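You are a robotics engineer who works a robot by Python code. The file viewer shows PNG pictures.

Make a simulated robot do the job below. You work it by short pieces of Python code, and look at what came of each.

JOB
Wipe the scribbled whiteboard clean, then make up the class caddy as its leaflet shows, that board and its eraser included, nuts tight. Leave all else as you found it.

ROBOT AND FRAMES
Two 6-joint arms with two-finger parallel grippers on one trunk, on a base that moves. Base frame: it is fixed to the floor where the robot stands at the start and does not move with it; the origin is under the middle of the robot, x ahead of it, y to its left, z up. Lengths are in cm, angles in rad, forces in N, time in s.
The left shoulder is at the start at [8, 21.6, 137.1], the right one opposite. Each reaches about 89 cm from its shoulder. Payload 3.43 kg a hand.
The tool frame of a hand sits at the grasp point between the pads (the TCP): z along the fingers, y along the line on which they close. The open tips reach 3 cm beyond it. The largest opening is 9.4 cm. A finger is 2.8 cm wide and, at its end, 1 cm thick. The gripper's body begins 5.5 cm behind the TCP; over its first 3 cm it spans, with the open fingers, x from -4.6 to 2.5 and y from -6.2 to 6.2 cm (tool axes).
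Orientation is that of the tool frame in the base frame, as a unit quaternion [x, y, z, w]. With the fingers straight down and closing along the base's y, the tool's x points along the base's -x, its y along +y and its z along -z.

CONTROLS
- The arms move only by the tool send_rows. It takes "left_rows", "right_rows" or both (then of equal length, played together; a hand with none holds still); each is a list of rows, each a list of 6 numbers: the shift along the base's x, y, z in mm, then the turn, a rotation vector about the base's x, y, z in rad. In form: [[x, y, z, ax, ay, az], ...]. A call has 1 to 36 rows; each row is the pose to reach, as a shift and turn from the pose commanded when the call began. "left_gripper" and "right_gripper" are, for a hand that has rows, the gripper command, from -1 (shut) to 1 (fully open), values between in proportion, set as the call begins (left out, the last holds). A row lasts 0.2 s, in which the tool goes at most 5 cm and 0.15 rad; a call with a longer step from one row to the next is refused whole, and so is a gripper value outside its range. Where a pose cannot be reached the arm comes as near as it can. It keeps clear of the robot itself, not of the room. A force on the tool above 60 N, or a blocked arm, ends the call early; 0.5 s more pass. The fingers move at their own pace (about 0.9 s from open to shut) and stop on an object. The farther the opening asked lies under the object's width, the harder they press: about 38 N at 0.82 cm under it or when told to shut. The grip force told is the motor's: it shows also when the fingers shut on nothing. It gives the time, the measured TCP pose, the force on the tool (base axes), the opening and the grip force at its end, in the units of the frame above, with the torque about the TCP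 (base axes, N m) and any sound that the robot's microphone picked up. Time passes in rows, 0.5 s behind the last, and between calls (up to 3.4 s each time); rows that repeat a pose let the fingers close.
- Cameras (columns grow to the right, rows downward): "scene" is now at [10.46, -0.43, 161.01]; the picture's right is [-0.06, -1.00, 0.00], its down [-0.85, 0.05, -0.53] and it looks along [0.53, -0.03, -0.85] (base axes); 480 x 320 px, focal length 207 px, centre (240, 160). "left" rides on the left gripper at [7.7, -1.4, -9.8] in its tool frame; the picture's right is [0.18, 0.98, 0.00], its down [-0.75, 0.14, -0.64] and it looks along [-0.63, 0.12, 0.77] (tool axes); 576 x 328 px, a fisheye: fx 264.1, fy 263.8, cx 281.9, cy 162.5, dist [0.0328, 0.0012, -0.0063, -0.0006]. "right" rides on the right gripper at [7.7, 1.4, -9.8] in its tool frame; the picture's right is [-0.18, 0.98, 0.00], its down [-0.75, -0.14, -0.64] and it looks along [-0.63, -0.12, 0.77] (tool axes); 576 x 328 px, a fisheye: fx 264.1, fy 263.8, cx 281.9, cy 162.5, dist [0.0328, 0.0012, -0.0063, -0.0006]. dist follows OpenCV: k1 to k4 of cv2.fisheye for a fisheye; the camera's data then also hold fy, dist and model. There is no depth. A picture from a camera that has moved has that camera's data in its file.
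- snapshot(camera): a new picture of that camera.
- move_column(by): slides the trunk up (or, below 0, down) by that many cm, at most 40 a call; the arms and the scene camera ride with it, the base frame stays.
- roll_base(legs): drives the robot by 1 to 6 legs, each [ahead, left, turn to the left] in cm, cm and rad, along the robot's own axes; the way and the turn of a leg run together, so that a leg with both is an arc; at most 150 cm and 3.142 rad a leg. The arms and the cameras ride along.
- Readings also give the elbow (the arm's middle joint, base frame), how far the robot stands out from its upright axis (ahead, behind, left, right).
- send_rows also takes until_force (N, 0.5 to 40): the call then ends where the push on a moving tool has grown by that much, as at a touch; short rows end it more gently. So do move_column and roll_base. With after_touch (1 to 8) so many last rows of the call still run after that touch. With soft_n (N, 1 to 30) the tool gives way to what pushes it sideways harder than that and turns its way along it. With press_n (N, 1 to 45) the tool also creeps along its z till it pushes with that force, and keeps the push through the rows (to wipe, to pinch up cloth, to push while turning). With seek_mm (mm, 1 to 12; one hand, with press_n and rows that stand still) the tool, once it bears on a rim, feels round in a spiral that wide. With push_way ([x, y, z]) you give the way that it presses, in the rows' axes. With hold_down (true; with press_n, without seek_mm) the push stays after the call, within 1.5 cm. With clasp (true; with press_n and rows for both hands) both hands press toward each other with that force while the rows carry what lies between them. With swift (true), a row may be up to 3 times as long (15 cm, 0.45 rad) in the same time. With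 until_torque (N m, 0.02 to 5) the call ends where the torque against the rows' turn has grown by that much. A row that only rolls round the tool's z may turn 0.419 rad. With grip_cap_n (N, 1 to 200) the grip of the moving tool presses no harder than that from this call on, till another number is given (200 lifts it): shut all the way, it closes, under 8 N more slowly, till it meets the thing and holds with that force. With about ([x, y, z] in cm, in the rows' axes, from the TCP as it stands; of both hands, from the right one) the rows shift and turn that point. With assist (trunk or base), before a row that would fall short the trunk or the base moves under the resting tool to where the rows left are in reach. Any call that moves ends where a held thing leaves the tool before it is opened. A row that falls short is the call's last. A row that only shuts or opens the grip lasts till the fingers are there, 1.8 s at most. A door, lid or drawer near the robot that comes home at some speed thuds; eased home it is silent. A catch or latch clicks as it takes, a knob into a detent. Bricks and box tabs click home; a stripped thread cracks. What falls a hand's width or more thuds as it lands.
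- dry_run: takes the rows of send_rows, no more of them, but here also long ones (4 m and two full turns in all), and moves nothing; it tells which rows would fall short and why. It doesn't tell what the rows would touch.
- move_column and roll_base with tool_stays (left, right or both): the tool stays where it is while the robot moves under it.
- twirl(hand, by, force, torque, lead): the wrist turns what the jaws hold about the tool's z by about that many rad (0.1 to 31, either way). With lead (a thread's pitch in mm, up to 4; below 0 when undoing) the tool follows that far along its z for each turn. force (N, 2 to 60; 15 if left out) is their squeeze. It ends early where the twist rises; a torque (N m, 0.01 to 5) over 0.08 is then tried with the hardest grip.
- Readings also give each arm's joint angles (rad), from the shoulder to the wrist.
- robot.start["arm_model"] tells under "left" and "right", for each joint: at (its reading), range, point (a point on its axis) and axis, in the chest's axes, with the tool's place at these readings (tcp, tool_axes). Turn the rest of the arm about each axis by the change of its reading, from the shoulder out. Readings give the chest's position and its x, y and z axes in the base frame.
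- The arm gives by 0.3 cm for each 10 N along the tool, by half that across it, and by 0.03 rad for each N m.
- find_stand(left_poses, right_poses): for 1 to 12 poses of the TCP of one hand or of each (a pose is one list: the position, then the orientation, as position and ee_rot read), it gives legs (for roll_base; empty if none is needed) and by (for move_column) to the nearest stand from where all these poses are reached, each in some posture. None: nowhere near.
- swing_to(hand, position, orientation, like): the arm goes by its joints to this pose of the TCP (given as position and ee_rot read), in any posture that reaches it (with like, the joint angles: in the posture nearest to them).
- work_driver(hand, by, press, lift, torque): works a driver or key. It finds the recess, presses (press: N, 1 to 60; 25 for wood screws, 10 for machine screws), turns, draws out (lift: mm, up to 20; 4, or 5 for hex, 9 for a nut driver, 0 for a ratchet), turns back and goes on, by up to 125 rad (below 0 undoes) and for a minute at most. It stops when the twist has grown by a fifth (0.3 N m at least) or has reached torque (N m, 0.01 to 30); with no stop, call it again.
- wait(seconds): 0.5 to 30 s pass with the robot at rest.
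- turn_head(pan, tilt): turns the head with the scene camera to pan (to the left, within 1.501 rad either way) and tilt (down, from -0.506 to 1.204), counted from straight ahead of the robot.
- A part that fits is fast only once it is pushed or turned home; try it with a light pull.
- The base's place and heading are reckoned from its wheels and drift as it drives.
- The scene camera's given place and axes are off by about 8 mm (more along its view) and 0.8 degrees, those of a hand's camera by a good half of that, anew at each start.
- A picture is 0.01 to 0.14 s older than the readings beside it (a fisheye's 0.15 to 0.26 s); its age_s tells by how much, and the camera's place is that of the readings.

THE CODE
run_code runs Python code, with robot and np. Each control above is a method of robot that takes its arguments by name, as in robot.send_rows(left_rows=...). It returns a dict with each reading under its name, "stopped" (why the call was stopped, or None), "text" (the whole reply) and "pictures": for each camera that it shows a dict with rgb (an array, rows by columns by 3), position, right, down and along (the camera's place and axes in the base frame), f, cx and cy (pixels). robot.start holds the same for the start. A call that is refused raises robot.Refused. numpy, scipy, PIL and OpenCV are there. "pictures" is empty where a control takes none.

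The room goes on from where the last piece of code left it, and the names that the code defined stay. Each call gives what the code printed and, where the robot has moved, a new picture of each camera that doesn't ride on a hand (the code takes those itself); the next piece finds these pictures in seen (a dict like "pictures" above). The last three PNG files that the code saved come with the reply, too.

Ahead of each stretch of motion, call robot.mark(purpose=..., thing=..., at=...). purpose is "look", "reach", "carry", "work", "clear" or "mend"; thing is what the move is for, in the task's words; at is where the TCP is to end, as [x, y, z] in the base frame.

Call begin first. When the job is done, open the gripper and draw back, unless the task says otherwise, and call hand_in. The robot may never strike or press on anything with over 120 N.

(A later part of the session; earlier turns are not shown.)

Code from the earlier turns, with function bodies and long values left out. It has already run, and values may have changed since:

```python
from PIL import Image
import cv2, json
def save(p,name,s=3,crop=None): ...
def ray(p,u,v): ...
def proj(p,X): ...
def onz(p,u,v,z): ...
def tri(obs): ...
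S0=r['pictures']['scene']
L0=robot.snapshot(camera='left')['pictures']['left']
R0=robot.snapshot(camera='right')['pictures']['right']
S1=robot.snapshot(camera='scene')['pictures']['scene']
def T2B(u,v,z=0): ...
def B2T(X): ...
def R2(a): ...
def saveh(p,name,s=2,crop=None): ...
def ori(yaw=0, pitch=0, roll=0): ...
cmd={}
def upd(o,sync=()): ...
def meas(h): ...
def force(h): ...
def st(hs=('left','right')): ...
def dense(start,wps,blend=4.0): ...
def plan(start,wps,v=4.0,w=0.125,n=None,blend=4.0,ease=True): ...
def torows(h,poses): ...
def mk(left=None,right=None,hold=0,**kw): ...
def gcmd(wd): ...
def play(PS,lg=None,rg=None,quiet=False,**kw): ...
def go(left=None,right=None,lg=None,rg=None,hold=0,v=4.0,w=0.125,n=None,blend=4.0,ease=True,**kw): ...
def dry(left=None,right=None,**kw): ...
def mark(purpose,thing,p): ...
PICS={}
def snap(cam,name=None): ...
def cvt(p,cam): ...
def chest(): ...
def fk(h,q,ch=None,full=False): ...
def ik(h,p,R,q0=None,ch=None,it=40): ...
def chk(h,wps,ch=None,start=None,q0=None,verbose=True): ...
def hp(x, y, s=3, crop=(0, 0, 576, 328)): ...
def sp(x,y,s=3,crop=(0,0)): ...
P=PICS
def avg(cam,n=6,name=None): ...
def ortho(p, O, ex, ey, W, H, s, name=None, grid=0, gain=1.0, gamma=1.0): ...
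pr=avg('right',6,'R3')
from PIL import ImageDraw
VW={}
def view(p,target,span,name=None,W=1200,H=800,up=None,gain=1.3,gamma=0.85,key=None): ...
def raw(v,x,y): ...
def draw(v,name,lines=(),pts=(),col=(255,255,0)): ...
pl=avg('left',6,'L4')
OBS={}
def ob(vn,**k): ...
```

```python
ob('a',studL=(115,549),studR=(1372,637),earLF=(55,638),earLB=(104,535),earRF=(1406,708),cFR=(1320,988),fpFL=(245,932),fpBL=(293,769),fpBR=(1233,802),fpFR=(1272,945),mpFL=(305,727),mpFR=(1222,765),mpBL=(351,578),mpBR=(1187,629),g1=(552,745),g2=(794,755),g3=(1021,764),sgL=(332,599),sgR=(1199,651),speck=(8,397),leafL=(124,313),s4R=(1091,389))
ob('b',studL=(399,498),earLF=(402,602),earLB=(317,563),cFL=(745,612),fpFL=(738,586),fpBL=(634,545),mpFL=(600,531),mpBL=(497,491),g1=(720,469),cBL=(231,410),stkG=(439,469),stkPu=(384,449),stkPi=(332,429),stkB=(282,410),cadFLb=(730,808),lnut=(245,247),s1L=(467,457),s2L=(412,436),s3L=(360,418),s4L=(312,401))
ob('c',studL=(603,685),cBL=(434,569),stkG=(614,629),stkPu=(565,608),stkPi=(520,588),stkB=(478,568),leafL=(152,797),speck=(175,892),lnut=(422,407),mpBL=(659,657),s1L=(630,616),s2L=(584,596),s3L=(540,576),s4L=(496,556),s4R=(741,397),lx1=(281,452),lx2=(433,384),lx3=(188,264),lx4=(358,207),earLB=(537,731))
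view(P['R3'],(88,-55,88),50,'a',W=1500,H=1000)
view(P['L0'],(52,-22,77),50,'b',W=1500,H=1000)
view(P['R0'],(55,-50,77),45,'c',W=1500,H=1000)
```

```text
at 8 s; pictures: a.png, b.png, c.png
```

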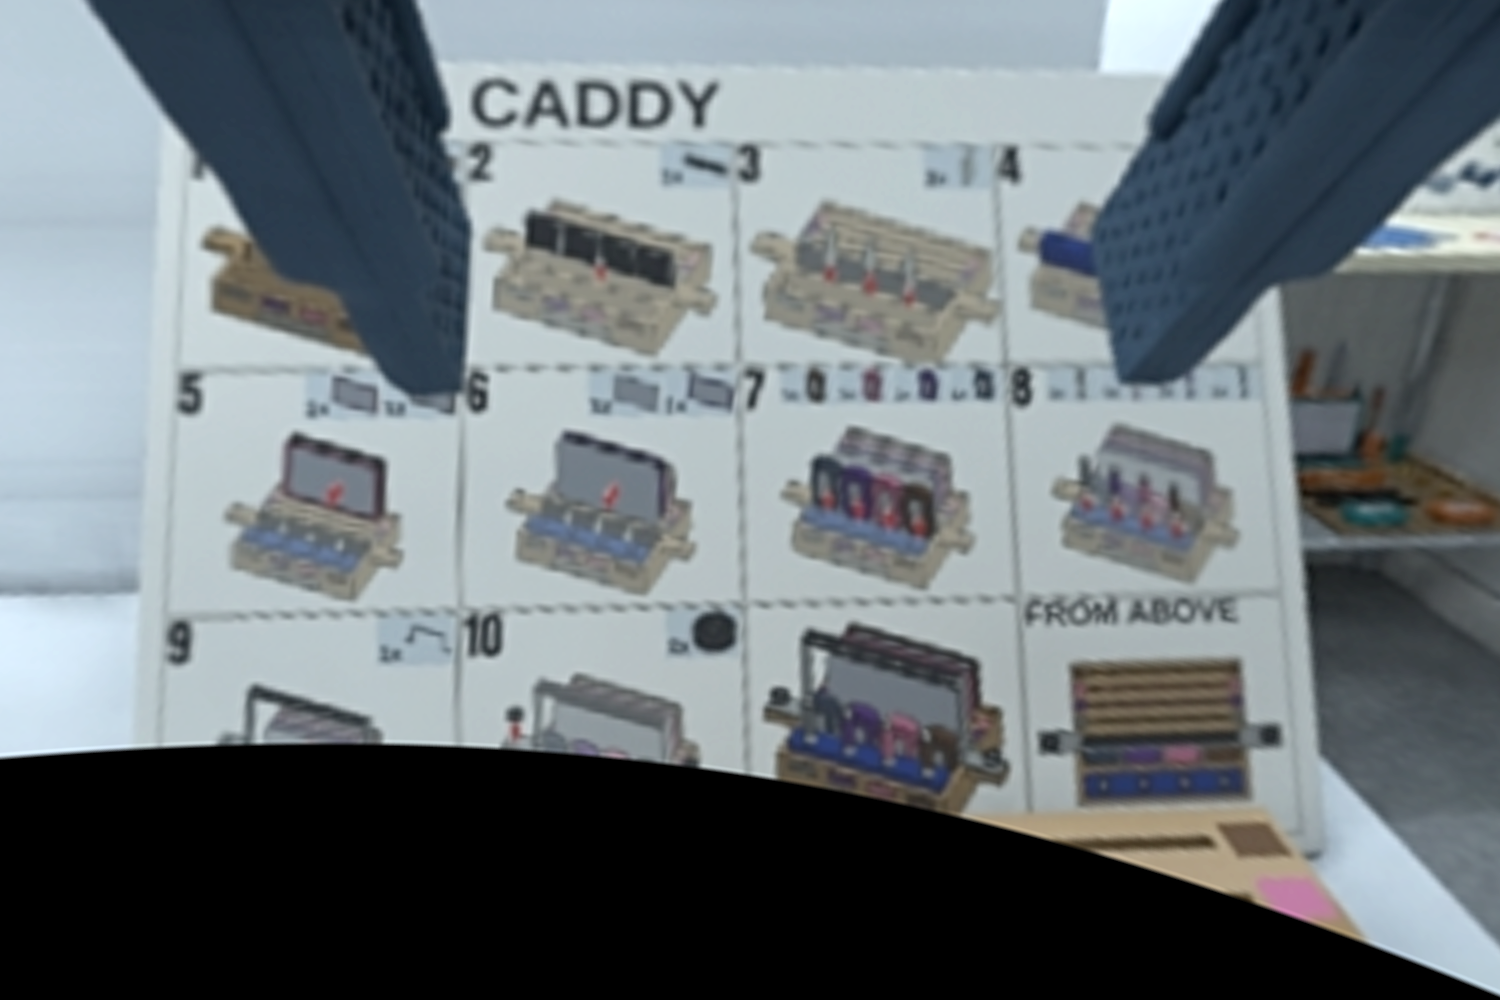

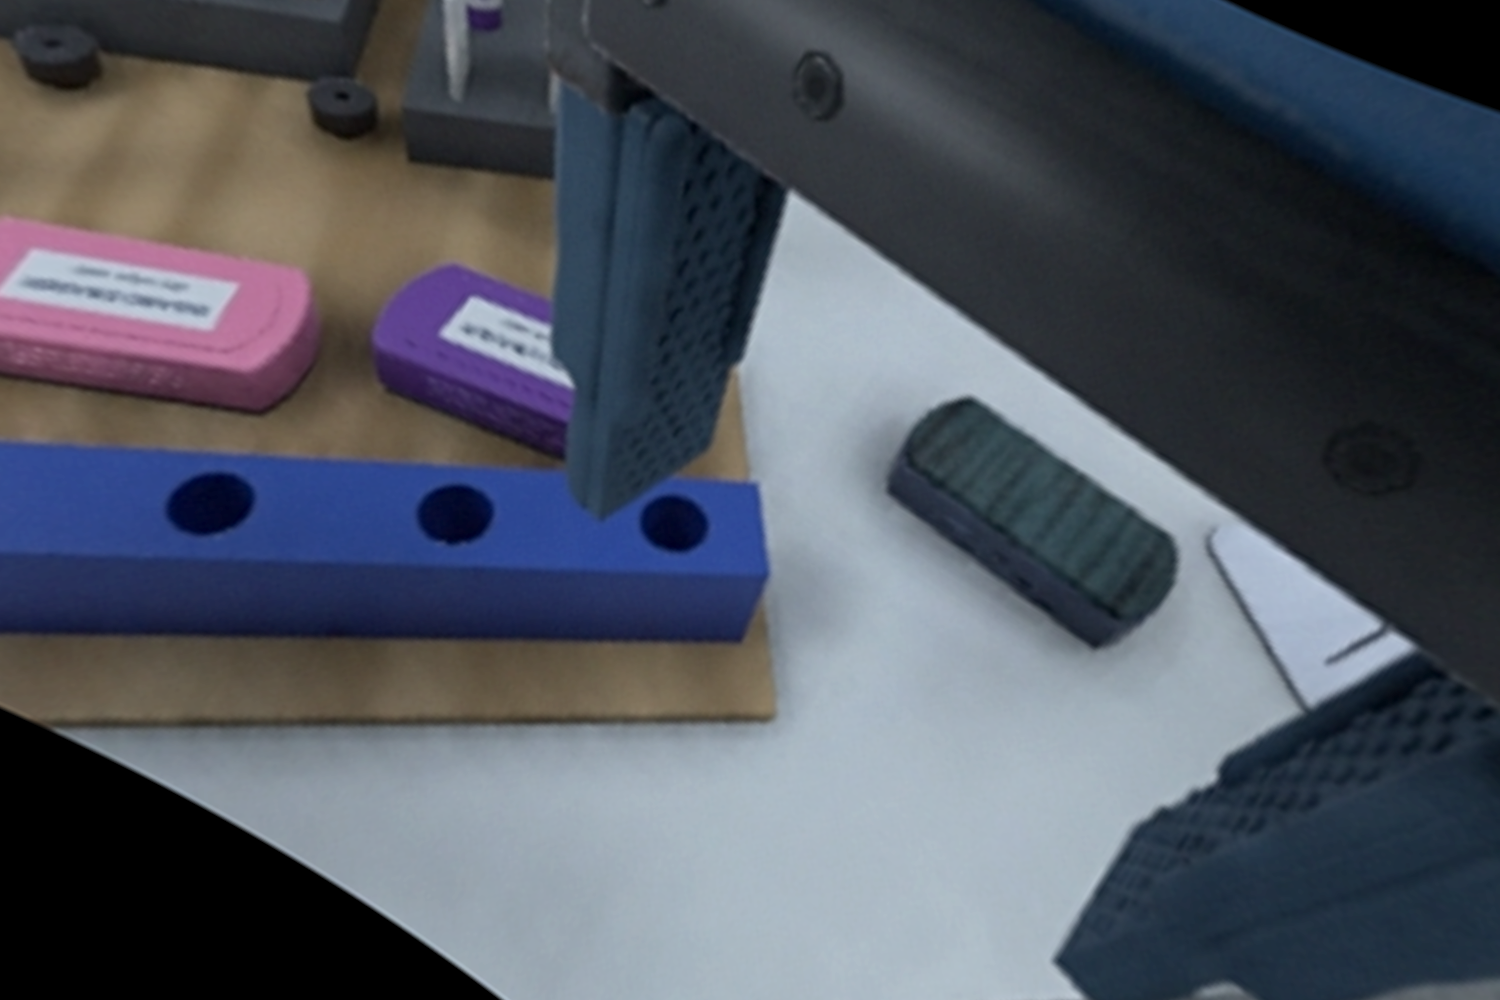

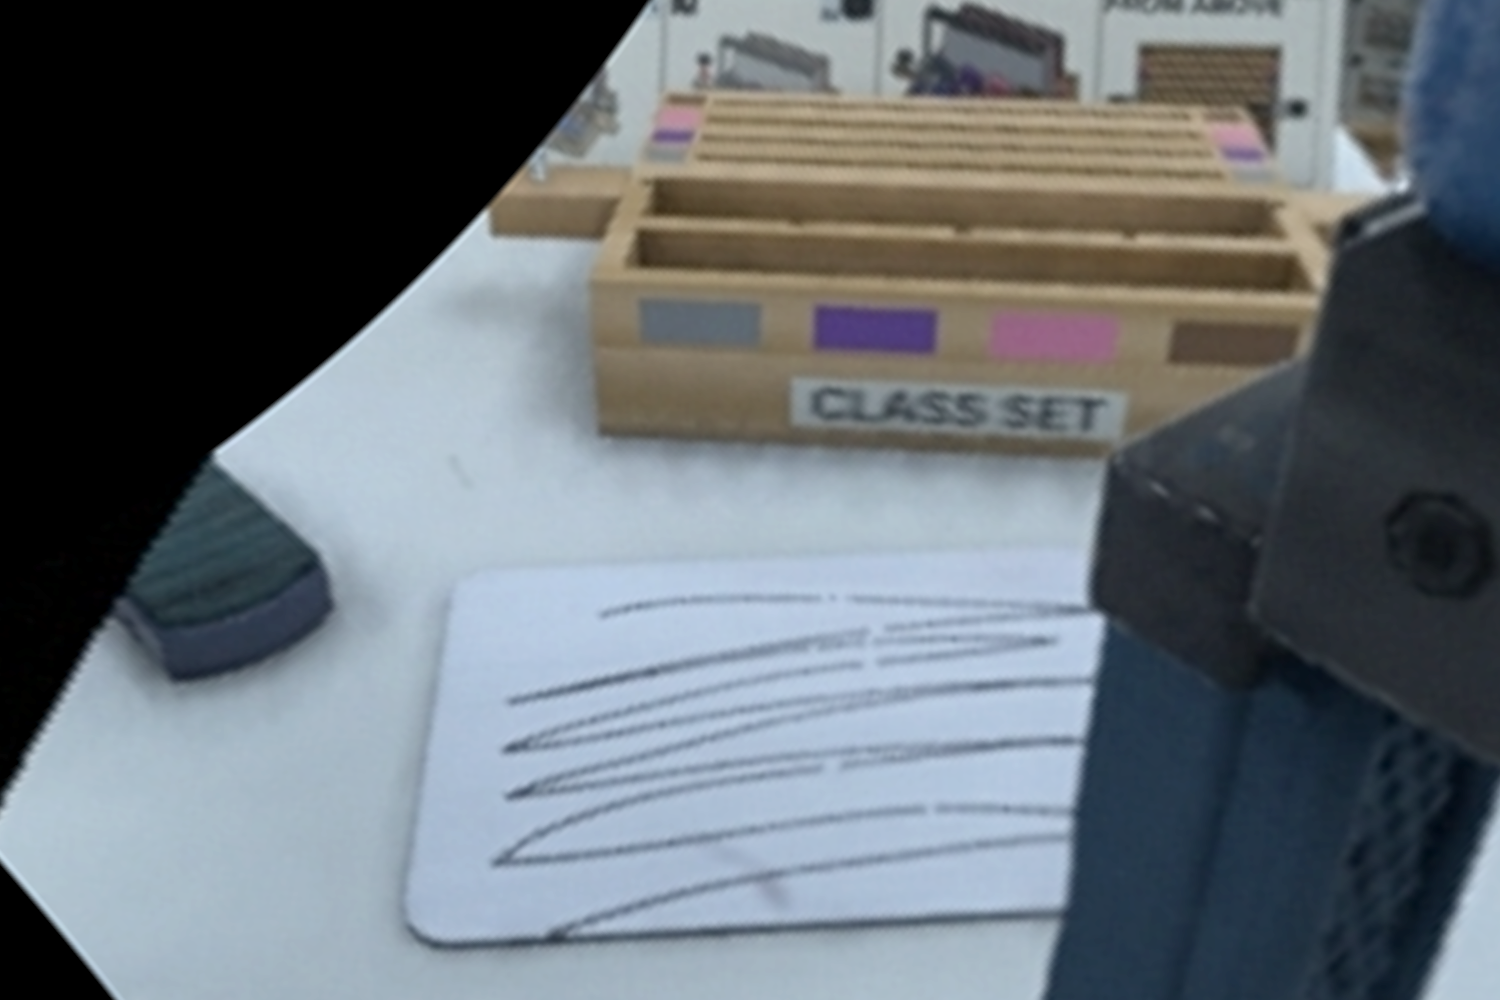

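```python
ob('a',lnut=(713,632),lx1=(460,610),lx2=(744,604),lx3=(462,369),lx4=(739,365),s4R=(1213,843),cBR=(1266,810))
ob('b',nut2=(342,96),nut1=(53,43),rackFL=(405,108),pi1=(34,250),pi2=(238,282),pi3=(214,331),pu1=(471,296),pu4=(440,335),bh2=(211,503),bh3=(455,513),bh4=(674,522),blBR=(758,484),blFR=(767,574),trFR=(775,715),eA=(971,397))
ob('c',cadFLb=(600,434),cFL=(592,278),fpFL=(622,266),fpBL=(640,228),mpFL=(644,214),mpBL=(652,179),stkG=(667,155),stkPu=(673,136),stkPi=(679,118),cBL=(662,92),cBR=(1245,108),g1=(796,224),g2=(963,232),g3=(1129,237),earLF=(490,197),mpFR=(1287,239),mpBR=(1270,202),fpFR=(1313,292))
from scipy.optimize import least_squares
from scipy.sparse import lil_matrix
CAL={c:np.zeros(6) for c in ('left','right','scene')};STAND={0:np.zeros(3)};PTS={};PERP={}
CUR=1
def corr(p,cal=None,stand=None,per=None):
    c=(cal or CAL)[p['cam']];M=np.array([p['right'],p['down'],p['along']]).T
    if per is not None: c=c+per
    pos=p['position']+M@c[:3];M=M@cv2.Rodrigues(c[3:].copy())[0]
    s=(stand or STAND).get(p.get('stand',1))
    if s is not None:
        Rz=cv2.Rodrigues(np.array([0,0,s[2]]))[0];c0=np.array([70,-40,0.]);pos=Rz@(pos-c0)+c0+np.r_[s[:2],0];M=Rz@M
    q=dict(p);q.update(position=pos,right=M[:,0],down=M[:,1],along=M[:,2]);return q
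def ba(extra=None,verbose=True,skip=()):
    names=[n for n in OBS if len(OBS[n])>=2 and n not in skip];pics=sorted({k for n in names for k in OBS[n]})
    cams=list(CAL);sts=list(STAND)
    X0=[PTS[n] if n in PTS else tri([(corr(P[k]),*uv) for k,uv in OBS[n].items()])[0] for n in names]
    x0=np.r_[np.concatenate([CAL[c] for c in cams]),np.concatenate([STAND[s] for s in sts]),np.zeros(6*len(pics)),np.concatenate(X0)]
    a=18;b=a+3*len(sts);c=b+6*len(pics)
    byp={k:[(i,OBS[n][k]) for i,n in enumerate(names) if k in OBS[n]] for k in pics}
    def f(x,rep=False):
        cal={cm:x[6*i:6*i+6] for i,cm in enumerate(cams)};sd={s:x[a+3*i:a+3*i+3] for i,s in enumerate(sts)};X=x[c:].reshape(-1,3);r=[]
        for j,k in enumerate(pics):
            q=corr(P[k],cal,sd,x[b+6*j:b+6*j+6]);ii=[i for i,_ in byp[k]]
            e=proj(q,X[ii])-np.array([uv for _,uv in byp[k]]);r.append(e.ravel()/0.5)
            if rep: print(k,len(ii),'rms',np.sqrt((e**2).mean()).round(2),[(names[i],ee.round(1).tolist()) for i,ee in zip(ii,e) if np.linalg.norm(ee)>1.3])
        for cm in cams: r.append(cal[cm]/(np.r_[.6,.6,.9,.01,.01,.01] if cm=='scene' else np.r_[.3,.3,.4,.006,.006,.006]))
        for s in sts: r.append(sd[s]/np.r_[2,2,.03])
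        r.append((x[b:c].reshape(-1,6)/np.r_[.03,.03,.03,.0012,.0012,.0012]).ravel())
        if extra: r.append(np.array(extra(dict(zip(names,X)),cal),float))
        return np.concatenate(r)
    s=least_squares(f,x0,loss='soft_l1',f_scale=2.0,x_scale='jac',max_nfev=30);x=s.x
    for i,cm in enumerate(cams): CAL[cm]=x[6*i:6*i+6]
    for i,s_ in enumerate(sts): STAND[s_]=x[a+3*i:a+3*i+3]
    for j,k in enumerate(pics): PERP[k]=x[b+6*j:b+6*j+6]
    PTS.update(zip(names,x[c:].reshape(-1,3)))
    if verbose: f(x,True);print(CAL,STAND)
ba()
for n,X in PTS.items(): print(n,X.round(2),list(OBS[n]))
```

```text
L0 11 rms 0.14 []
L2 19 rms 0.13 []
L3 40 rms 0.45 [('d3f', [-0.7, -3.5])]
L4 29 rms 0.23 []
R0 18 rms 0.27 []
R2 22 rms 0.21 []
R3 7 rms 0.18 []
S2 11 rms 0.22 []
S4 18 rms 0.21 []
{'left': array([ 0.239,  0.019,  0.125,  0.01 , -0.008,  0.   ]), 'right': array([-0.235,  0.349, -0.067, -0.   ,  0.008, -0.009]), 'scene': array([-0.227, -0.372, -0.895,  0.   , -0.006,  0.002])} {0: array([-0.168, -1.473, -0.014])}
mgray [ 84.59 -18.49  90.25] ['L4', 'S2']
mpink [ 85.11 -12.06  89.92] ['L4', 'S2']
mpurp [ 78.33 -12.1   89.79] ['L4', 'S2']
mbrown [ 78.36 -18.68  89.81] ['L4', 'S2']
trBR [ 91.17 -23.08  75.47] ['L4', 'S2', 'R2']
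stR [ 89.92 -20.99  81.9 ] ['L4', 'R2']
d3b [ 74.72 -19.72  82.29] ['L4', 'S2', 'R2']
d3f [ 71.39 -19.8   82.22] ['L4', 'R2', 'L3']
speck [ 80.91 -31.49  74.79] ['L4', 'S2', 'R2', 'S4']
d2b [ 74.34 -15.66  82.65] ['L4', 'S2']
hR [ 66.   -21.19  75.96] ['S2', 'R2', 'L3', 'L2', 'S4']
hL [64.8  10.17 76.14] ['S2', 'L3', 'L2']
rackFR [ 70.31 -21.81  77.97] ['S2', 'R2', 'L3', 'L2']
nut2 [71.8  -6.9  77.13] ['L3', 'L2', 'L0']
pu1 [ 59.35 -13.55  77.85] ['L3', 'L2', 'S4', 'L0']
pu2 [ 57.06 -19.26  77.68] ['L3', 'L2', 'S4']
pu3 [ 55.19 -18.43  77.04] ['L3', 'L2', 'S4']
pu4 [ 57.26 -12.71  77.89] ['L3', 'L2', 'S4', 'L0']
pi1 [59.26 -0.3  78.01] ['L3', 'L2', 'L0']
pi2 [58.66 -6.33 78.06] ['L3', 'L0']
pi3 [56.48 -6.09 77.94] ['L3', 'L0']
pi4 [56.97 -0.18 78.13] ['L3', 'L2']
bh1 [48.75 -2.23 79.02] ['L3', 'L2']
bh2 [48.75 -8.49 79.69] ['L3', 'L2', 'S4', 'L0']
blBL [50.26 -0.06 79.61] ['L3', 'L2']
blBR [ 50.57 -22.7   79.5 ] ['L3', 'L2', 'S4', 'L0']
rackFL [69.98 -9.78 78.11] ['L3', 'L2', 'L0']
ftR1 [ 65.73 -23.11  74.47] ['L3', 'L2']
ftR2 [ 67.92 -22.84  75.3 ] ['L3', 'L2']
bh3 [ 48.82 -14.3   79.71] ['L2', 'S4', 'L0']
bh4 [ 48.91 -20.11  79.7 ] ['L2', 'S4', 'L0']
cadFLb [ 61.72 -45.46  75.1 ] ['S4', 'L3', 'R0']
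leafL [ 85.1  -33.89  74.97] ['S4', 'R2', 'L4']
stkG [ 73.03 -46.78  81.11] ['S4', 'L3', 'L4', 'R0']
stkPu [ 75.29 -46.8   81.07] ['S4', 'L3', 'L4', 'R0']
stkPi [ 77.5  -46.82  81.06] ['S4', 'L3', 'L4', 'R0']
stkB [ 79.85 -47.    80.94] ['S4', 'L3', 'L4']
earLF [ 68.97 -40.55  80.96] ['S4', 'R2', 'L3', 'R0']
earLB [ 71.91 -40.55  80.95] ['S4', 'R2', 'L3', 'L4']
studL [ 70.45 -42.13  82.74] ['R2', 'L3', 'L4']
fpFL [ 62.59 -46.44  81.13] ['R2', 'L3', 'R0']
fpBL [ 65.94 -46.54  81.12] ['R2', 'L3', 'R0']
fpFR [ 62.08 -68.93  81.15] ['R2', 'R0']
mpFL [ 66.95 -46.55  81.17] ['R2', 'L3', 'R0']
mpFR [ 66.41 -69.03  81.06] ['R2', 'R0']
mpBL [ 70.87 -46.62  81.01] ['R2', 'L3', 'L4', 'R0']
mpBR [ 70.51 -69.37  80.73] ['R2', 'R0']
g1 [ 66.61 -52.06  81.09] ['R2', 'L3', 'R0']
g2 [ 66.51 -57.84  80.98] ['R2', 'R0']
g3 [ 66.37 -63.6   80.99] ['R2', 'R0']
s4R [ 79.28 -68.17  80.93] ['R2', 'L4', 'R3']
cFL [ 61.86 -45.51  81.06] ['L3', 'R0']
cBL [ 80.99 -45.74  81.04] ['L3', 'L4', 'R0']
lnut [ 88.91 -53.94  82.77] ['L3', 'L4', 'R3']
s1L [ 73.31 -48.38  80.75] ['L3', 'L4']
s2L [ 75.33 -48.14  80.94] ['L3', 'L4']
s3L [ 77.55 -48.18  80.91] ['L3', 'L4']
s4L [ 80.11 -48.57  80.64] ['L3', 'L4']
lx1 [ 88.9  -45.04  83.99] ['L4', 'R3']
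lx2 [ 89.2  -55.08  83.65] ['L4', 'R3']
lx3 [ 93.56 -44.96  91.36] ['L4', 'R3']
lx4 [ 93.66 -55.13  91.38] ['L4', 'R3']
cBR [ 80.57 -70.53  80.9 ] ['R3', 'R0']
at 8 s; pictures: none, as the robot has not moved
```

```python
def cp(k): return corr(P[k],per=PERP.get(k))
def top(p,u0,u1,v0,v1,z,s=40,name=None,lines=(),pts=(),gain=1.3,gamma=0.85,step=1,grid=True):
    # picture up = +u, picture left = +v
    im=Image.fromarray(ortho(p,(u1,v1,z),(0,-1,0),(-1,0,0),v1-v0,u1-u0,s,gain=gain,gamma=gamma));dr=ImageDraw.Draw(im,'RGBA')
    f=lambda X:((v1-X[1])*s-0.5,(u1-X[0])*s-0.5)
    for u in np.arange(np.ceil(u0),u1,step):
        y=f((u,0))[1];dr.line([(0,y),(im.width if grid else 10,y)],fill=(0,255,255,50 if grid else 255));dr.text((2,y-10),'%g'%u,fill=(255,255,0))
    for v in np.arange(np.ceil(v0),v1,step):
        x=f((0,v))[0];dr.line([(x,0),(x,im.height if grid else 10)],fill=(0,255,255,50 if grid else 255));dr.text((x+2,2),'%g'%v,fill=(255,255,0))
    for L in lines: dr.line([f(X) for X in L],fill=(255,0,0,200))
    for X in pts:
        x,y=f(X);dr.line([(x-6,y),(x+6,y)],fill=(255,0,0));dr.line([(x,y-6),(x,y+6)],fill=(255,0,0))
    if name: im.save(name+'.png')
    return im
def cat(ims,name,vert=False):
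    W=max(i.width for i in ims) if vert else sum(i.width for i in ims);H=sum(i.height for i in ims) if vert else max(i.height for i in ims)
    o=Image.new('RGB',(W,H));a=0
    for i in ims: o.paste(i,(0,a) if vert else (a,0));a+=i.height if vert else i.width
    o.save(name+'.png')
cat([top(cp(k),45,60,-41,-26,77.4,40,gain=2) for k in ('L0','L3','S4')],'a')
cat([top(cp(k),35,60,-68,-40,75.3,30) for k in ('R0','S1')],'b')
cat([top(cp(k),50,64,-23,4,78.0,40) for k in ('L0','L3')],'c',True)
```

```text
at 8 s; pictures: a.png, b.png, c.png
```

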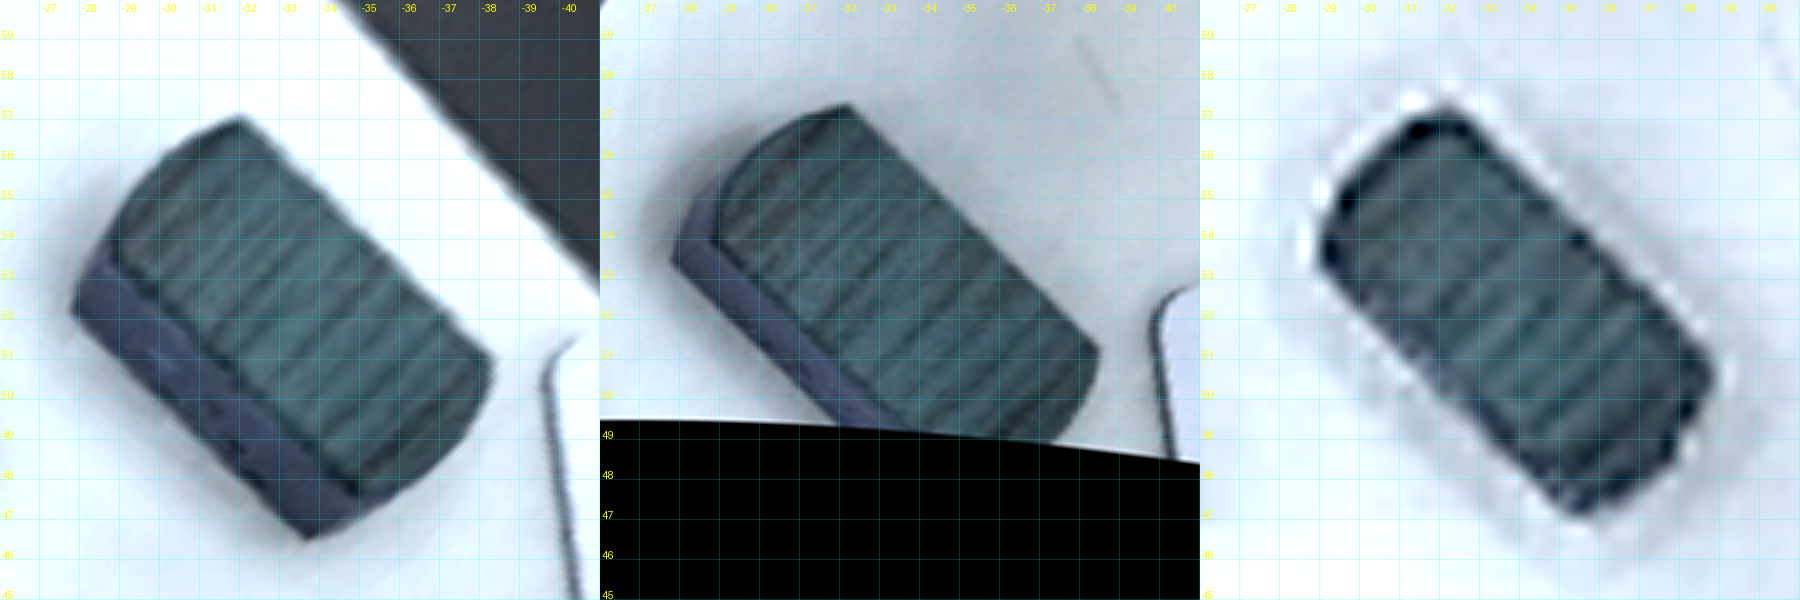

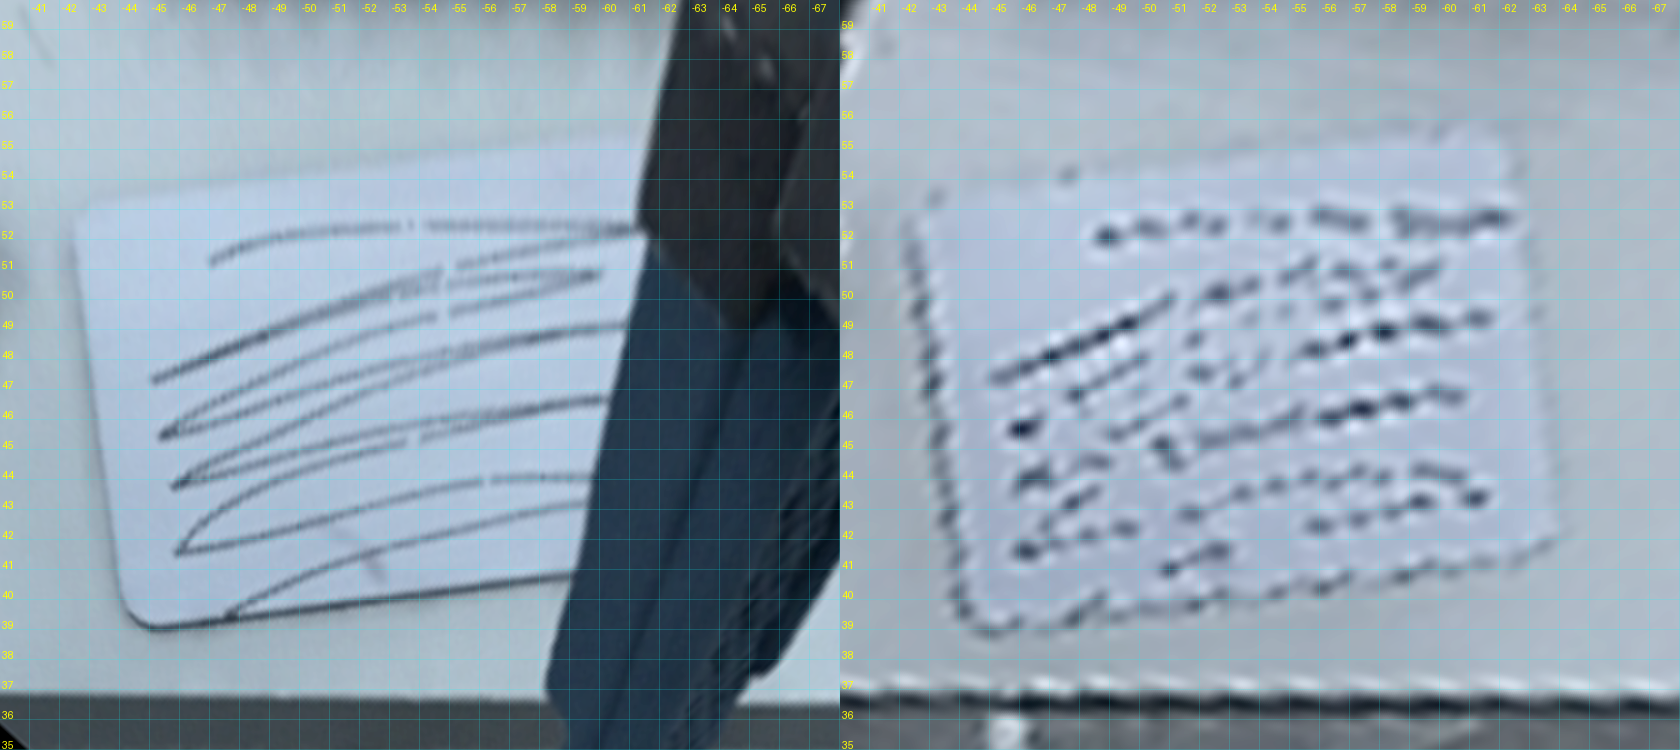

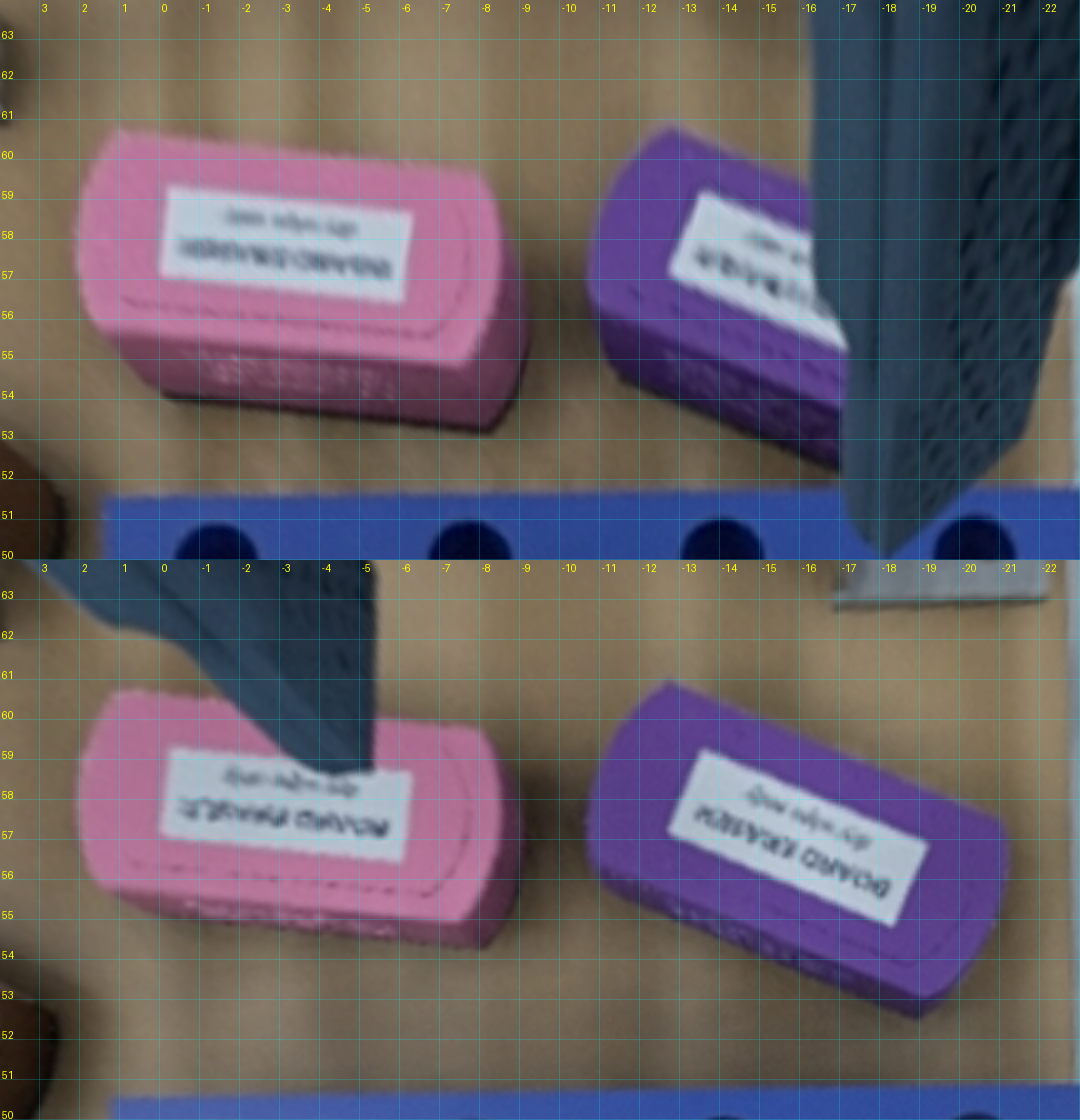

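```python
ec=np.array([52.45,-33.65,0]);ea=np.array([0.70,0.715,0]);eyaw=45.6
gp=ec+3.05*ea
Lw=[((58,-25,98),ori(25,14)),((gp[0],gp[1],84.5),ori(eyaw,0))]
Rw=[((50,-49,97),ori(0,0,90))]
ok,q=chk('left',Lw);chk('right',Rw)
ok,q=chk('left',[((gp[0],gp[1],78.6),ori(eyaw,0)),((gp[0],gp[1],85),ori(eyaw,0)),((53.05,-31,97),ori(0,0,-90))],start=(np.array(Lw[-1][0]),Lw[-1][1]),q0=q)
dry(left=Lw,right=Rw)
```

```text
left err 0.0 margin/joint/row (np.float64(0.0), 5, 4) q [-0.53  0.2   0.    1.57 -0.   -1.77  1.35] elbow [ 27. -15. 102.] wrist [ 55. -31. 105.]
right err 0.0 margin/joint/row (np.float64(-0.05), 5, 15) q [ 0.47  0.04  0.    1.51  1.56 -2.06 -0.02] elbow [ 22. -55. 101.] wrist [ 50. -69.  97.]
left err 0.0 margin/joint/row (np.float64(0.25), 5, 3) q [-0.02 -0.02  0.    1.58  1.57 -1.53 -0.01] elbow [ 21.  -9. 101.] wrist [ 53. -11.  97.]
16 rows: right hand would fall short: row 15, 16 (row 15: joint 5 at its end (1 is at the shoulder); short by 1.0 cm and 0.087 rad; the last pose is in reach with the trunk moved by -15.0 cm; with assist the robot looks for a place from which the rows are in reach)
at 8 s; pictures: scene
```

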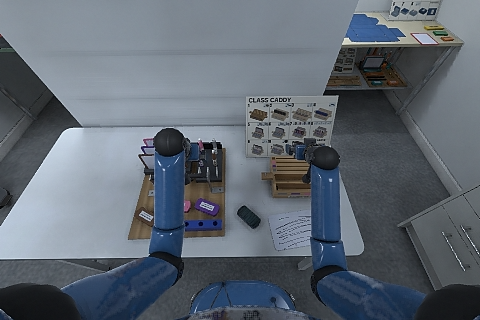

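```python
Lw=[((57,-25,96.5),ori(25,17)),((gp[0],gp[1],84.5),ori(eyaw,0))]
Rw=[((50,-43,99),ori(0,0,90))]
ok1,q=chk('left',Lw);ok2,q=chk('right',Rw)
PS=mk(Lw,Rw)
print([round(float(np.linalg.norm(a[0]-b[0])),0) for a,b in zip(PS['left'],PS['right'])])
for a,b in list(zip(PS['left'],PS['right']))[::2]: print(a[0].round(0),b[0].round(0))
```

```text
left err 0.0 margin/joint/row (np.float64(0.07), 5, 4) q [-0.53  0.2   0.    1.57 -0.   -1.77  1.35] elbow [ 27. -15. 102.] wrist [ 55. -31. 105.]
right err 0.0 margin/joint/row (np.float64(0.1), 5, 15) q [ 0.32 -0.03  0.    1.66  1.59 -1.91  0.06] elbow [ 20. -53. 101.] wrist [ 50. -63.  99.]
[41.0, 39.0, 36.0, 34.0, 31.0, 29.0, 26.0, 24.0, 23.0, 21.0, 20.0, 19.0, 19.0, 19.0, 19.0, 19.0]
[ 64. -14. 103.] [ 70. -54. 100.]
[ 62. -16. 101.] [ 67. -52. 100.]
[ 60. -20.  99.] [ 64. -51. 100.]
[ 58. -23.  97.] [ 61. -49. 100.]
[ 57. -26.  95.] [ 59. -48.  99.]
[ 56. -28.  92.] [ 56. -46.  99.]
[ 55. -30.  88.] [ 53. -45.  99.]
[ 55. -31.  85.] [ 50. -43.  99.]
at 8 s; pictures: none, as the robot has not moved
```

```python
Rw=[((54,-53,96),ori(0,8,62))]
ok2,q=chk('right',Rw)
assert ok2
mark('reach','eraser of the scribbled whiteboard',(gp[0],gp[1],78.6))
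go(Lw,Rw,lg=7.2,rg=7.2)
pl=avg('left',3,'L5');pr=avg('right',3,'R5');ps=snap('scene','S5')
saveh(pl,'l.png',2);saveh(pr,'r.png',3)
top(cp('L5'),45,60,-41,-26,77.35,50,'a',gain=2,pts=[gp,ec])
```

```text
right err 0.0 margin/joint/row (np.float64(-0.04), 5, 12) q [ 0.47  0.13  0.    1.68  1.14 -2.05 -0.13] elbow [ 25. -56. 102.] wrist [ 53. -71. 106.]
Traceback (most recent call last):
  File "code20", line 4, in <module>
    assert ok2
           ^^^
AssertionError
at 8 s; pictures: none, as the robot has not moved
```

```python
Rw=[((54,-51,96),ori(0,18,50))]
ok2,q=chk('right',Rw)
assert ok2
mark('reach','eraser of the scribbled whiteboard',(gp[0],gp[1],78.6))
go(Lw,Rw,lg=7.2,rg=7.2)
pl=avg('left',3,'L5');pr=avg('right',3,'R5');ps=snap('scene','S5')
saveh(pl,'l.png',2);saveh(pr,'r.png',3)
top(cp('L5'),45,60,-41,-26,77.35,50,'a',gain=2,pts=[gp,ec])
```

```text
right err 0.0 margin/joint/row (np.float64(0.09), 5, 10) q [ 0.4   0.03  0.    1.9   0.98 -1.91 -0.21] elbow [ 22. -54. 101.] wrist [ 50. -67. 109.]
left p [ 54.62 -31.33  84.81] z [ 0.     0.006 -1.   ] y [-0.716  0.698  0.004] F [-0.2 -0.3 -0.1] Tq [ 0.01 -0.01 -0.03] w 7.2 gf 0.1 q [-0.53  0.2   0.    1.58 -0.   -1.78  1.35]
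right p [ 53.96 -51.05  95.99] z [ 0.199  0.764 -0.614] y [-0.24   0.645  0.726] F [-0.4 -0.1  1.2] Tq [-0.02 -0.03 -0.01] w 7.2 gf 0.0 q [ 0.4   0.02  0.    1.9   0.97 -1.91 -0.21]
t 11.6 stopped None chest [  9.8 -30.4 137.2] ["left joints allow a turn about the tool's z of: [4.363, -1.571]", "right joints allow a turn about the tool's z of: [3.142, -2.793]"]
at 12 s; pictures: scene, l.png, r.png, a.png
```

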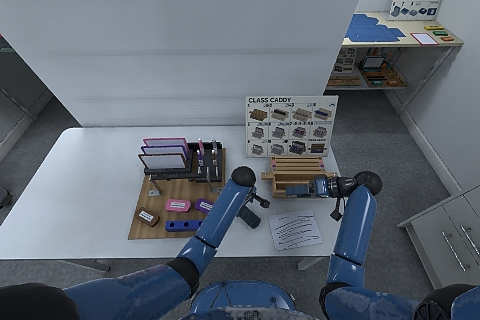

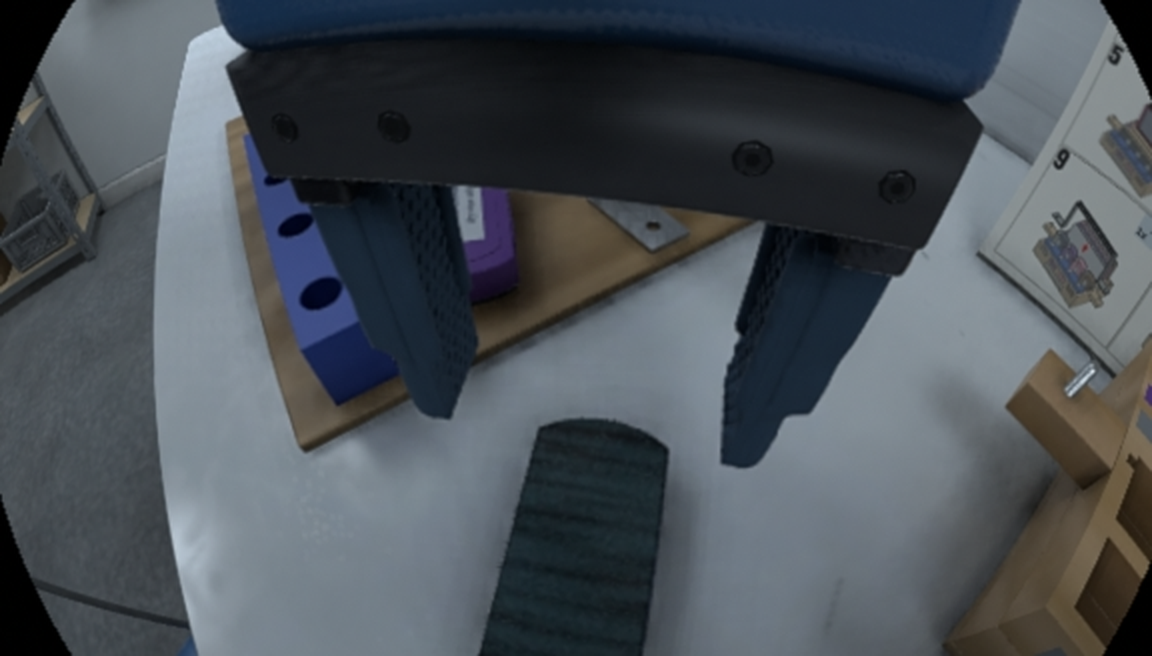

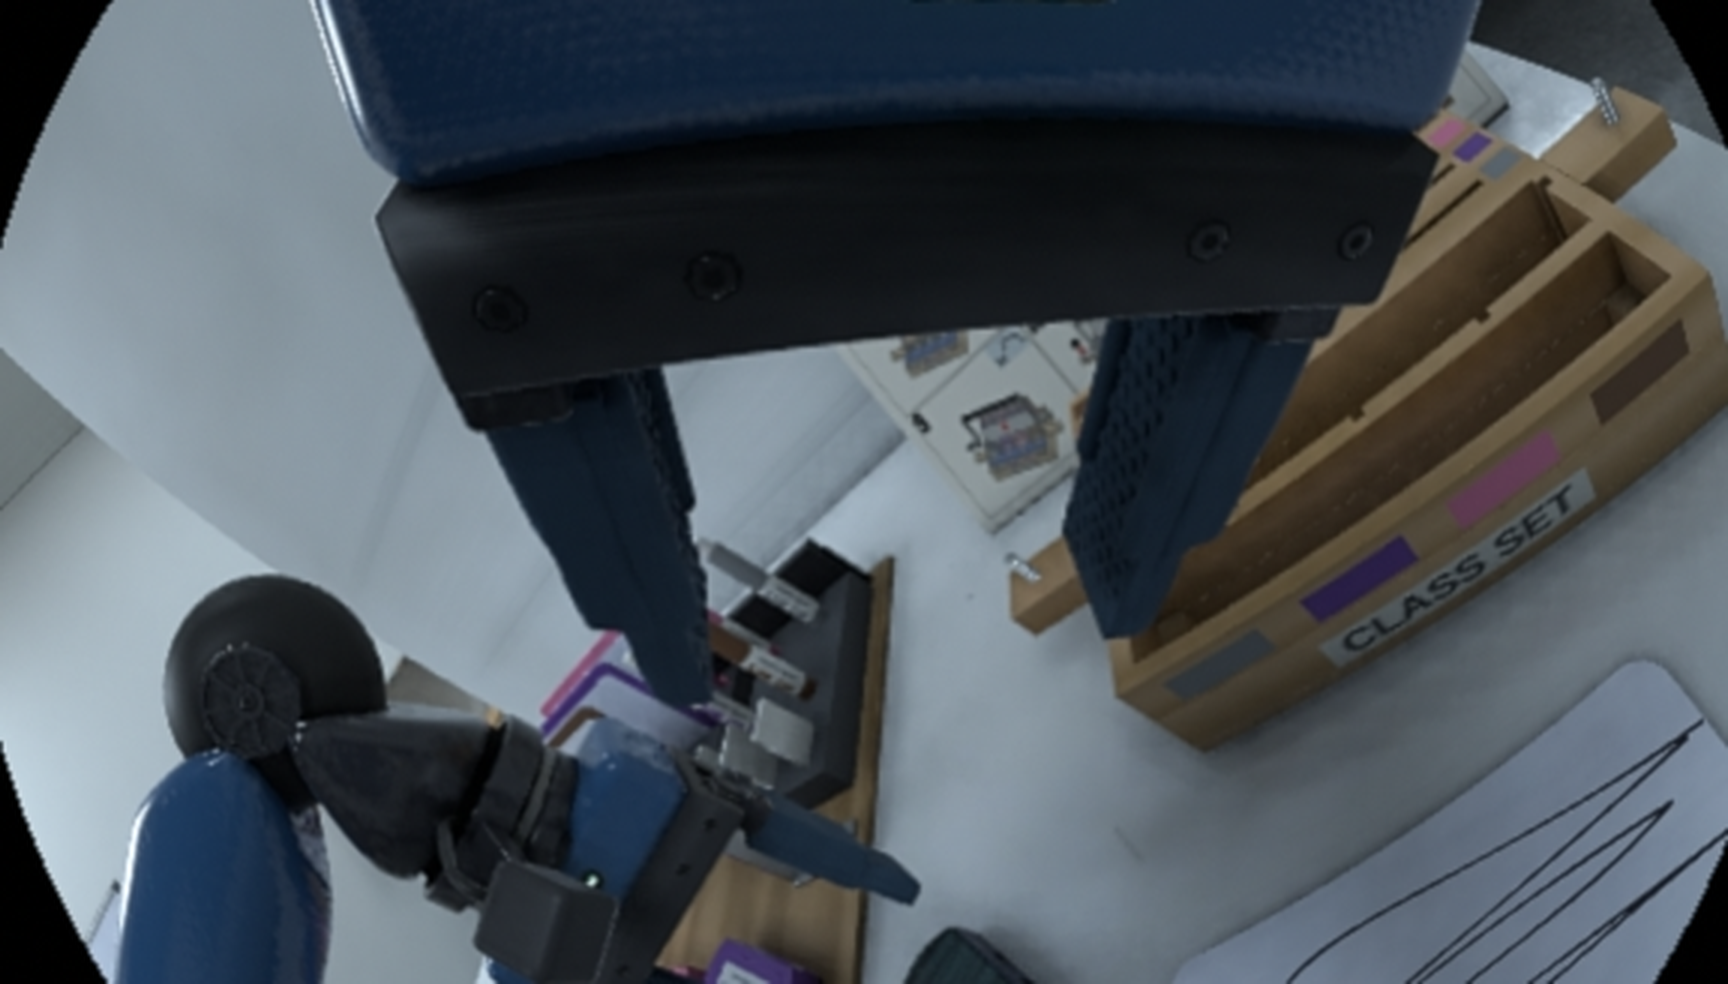

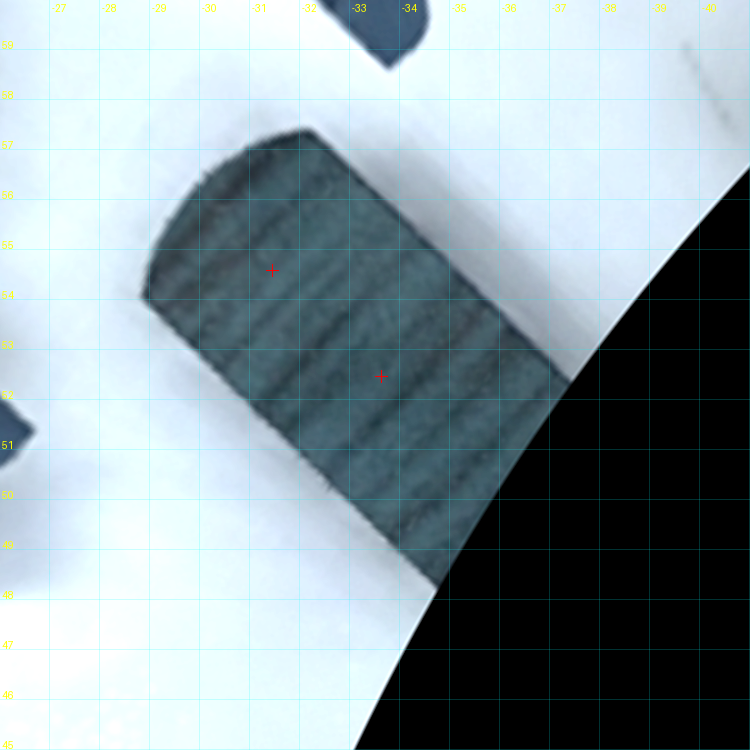

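```python
g=np.array([gp[0]+0.05,gp[1]-0.03,78.35])
go([(g,ori(eyaw,0))],v=3.0)
def grip(h,wd,n=1,**kw):
    return play({h:[cmd[h]]*n},**{('lg' if h=='left' else 'rg'):wd},**kw)
grip('left',0)
pl=avg('left',2,'L6');pr=avg('right',3,'R6')
saveh(pl,'l.png',2);view(cp('R5'),(54,-31,93),36,'a',gain=2)
```

```text
left p [ 54.7  -31.34  78.73] z [ 0.     0.006 -1.   ] y [-0.716  0.698  0.004] F [-0.  -0.1 -0.7] Tq [-0.   -0.01  0.02] w 7.2 gf 0.1 q [-0.53  0.21  0.    1.38 -0.   -1.59  1.35]
t 13.1 stopped None chest [  9.8 -30.4 137.2] ["left joints allow a turn about the tool's z of: [4.363, -1.571]"]
left p [ 54.65 -31.35  78.69] z [ 0.     0.006 -1.   ] y [-0.716  0.698  0.004] F [-0.6 -0.4  0.5] Tq [-0.   -0.01  0.01] w 4.88 gf 37.5 q [-0.53  0.21  0.    1.38 -0.   -1.59  1.35]
t 14.4 stopped None chest [  9.8 -30.4 137.2] ['left_mean force: [-0.07, 0.18, 0.16]', 'right_mean force: [-0.03, 0.12, 0.13]', "left joints allow a turn about the tool's z of: [4.363, -1.571]"]
at 14 s; pictures: scene, l.png, a.png
```

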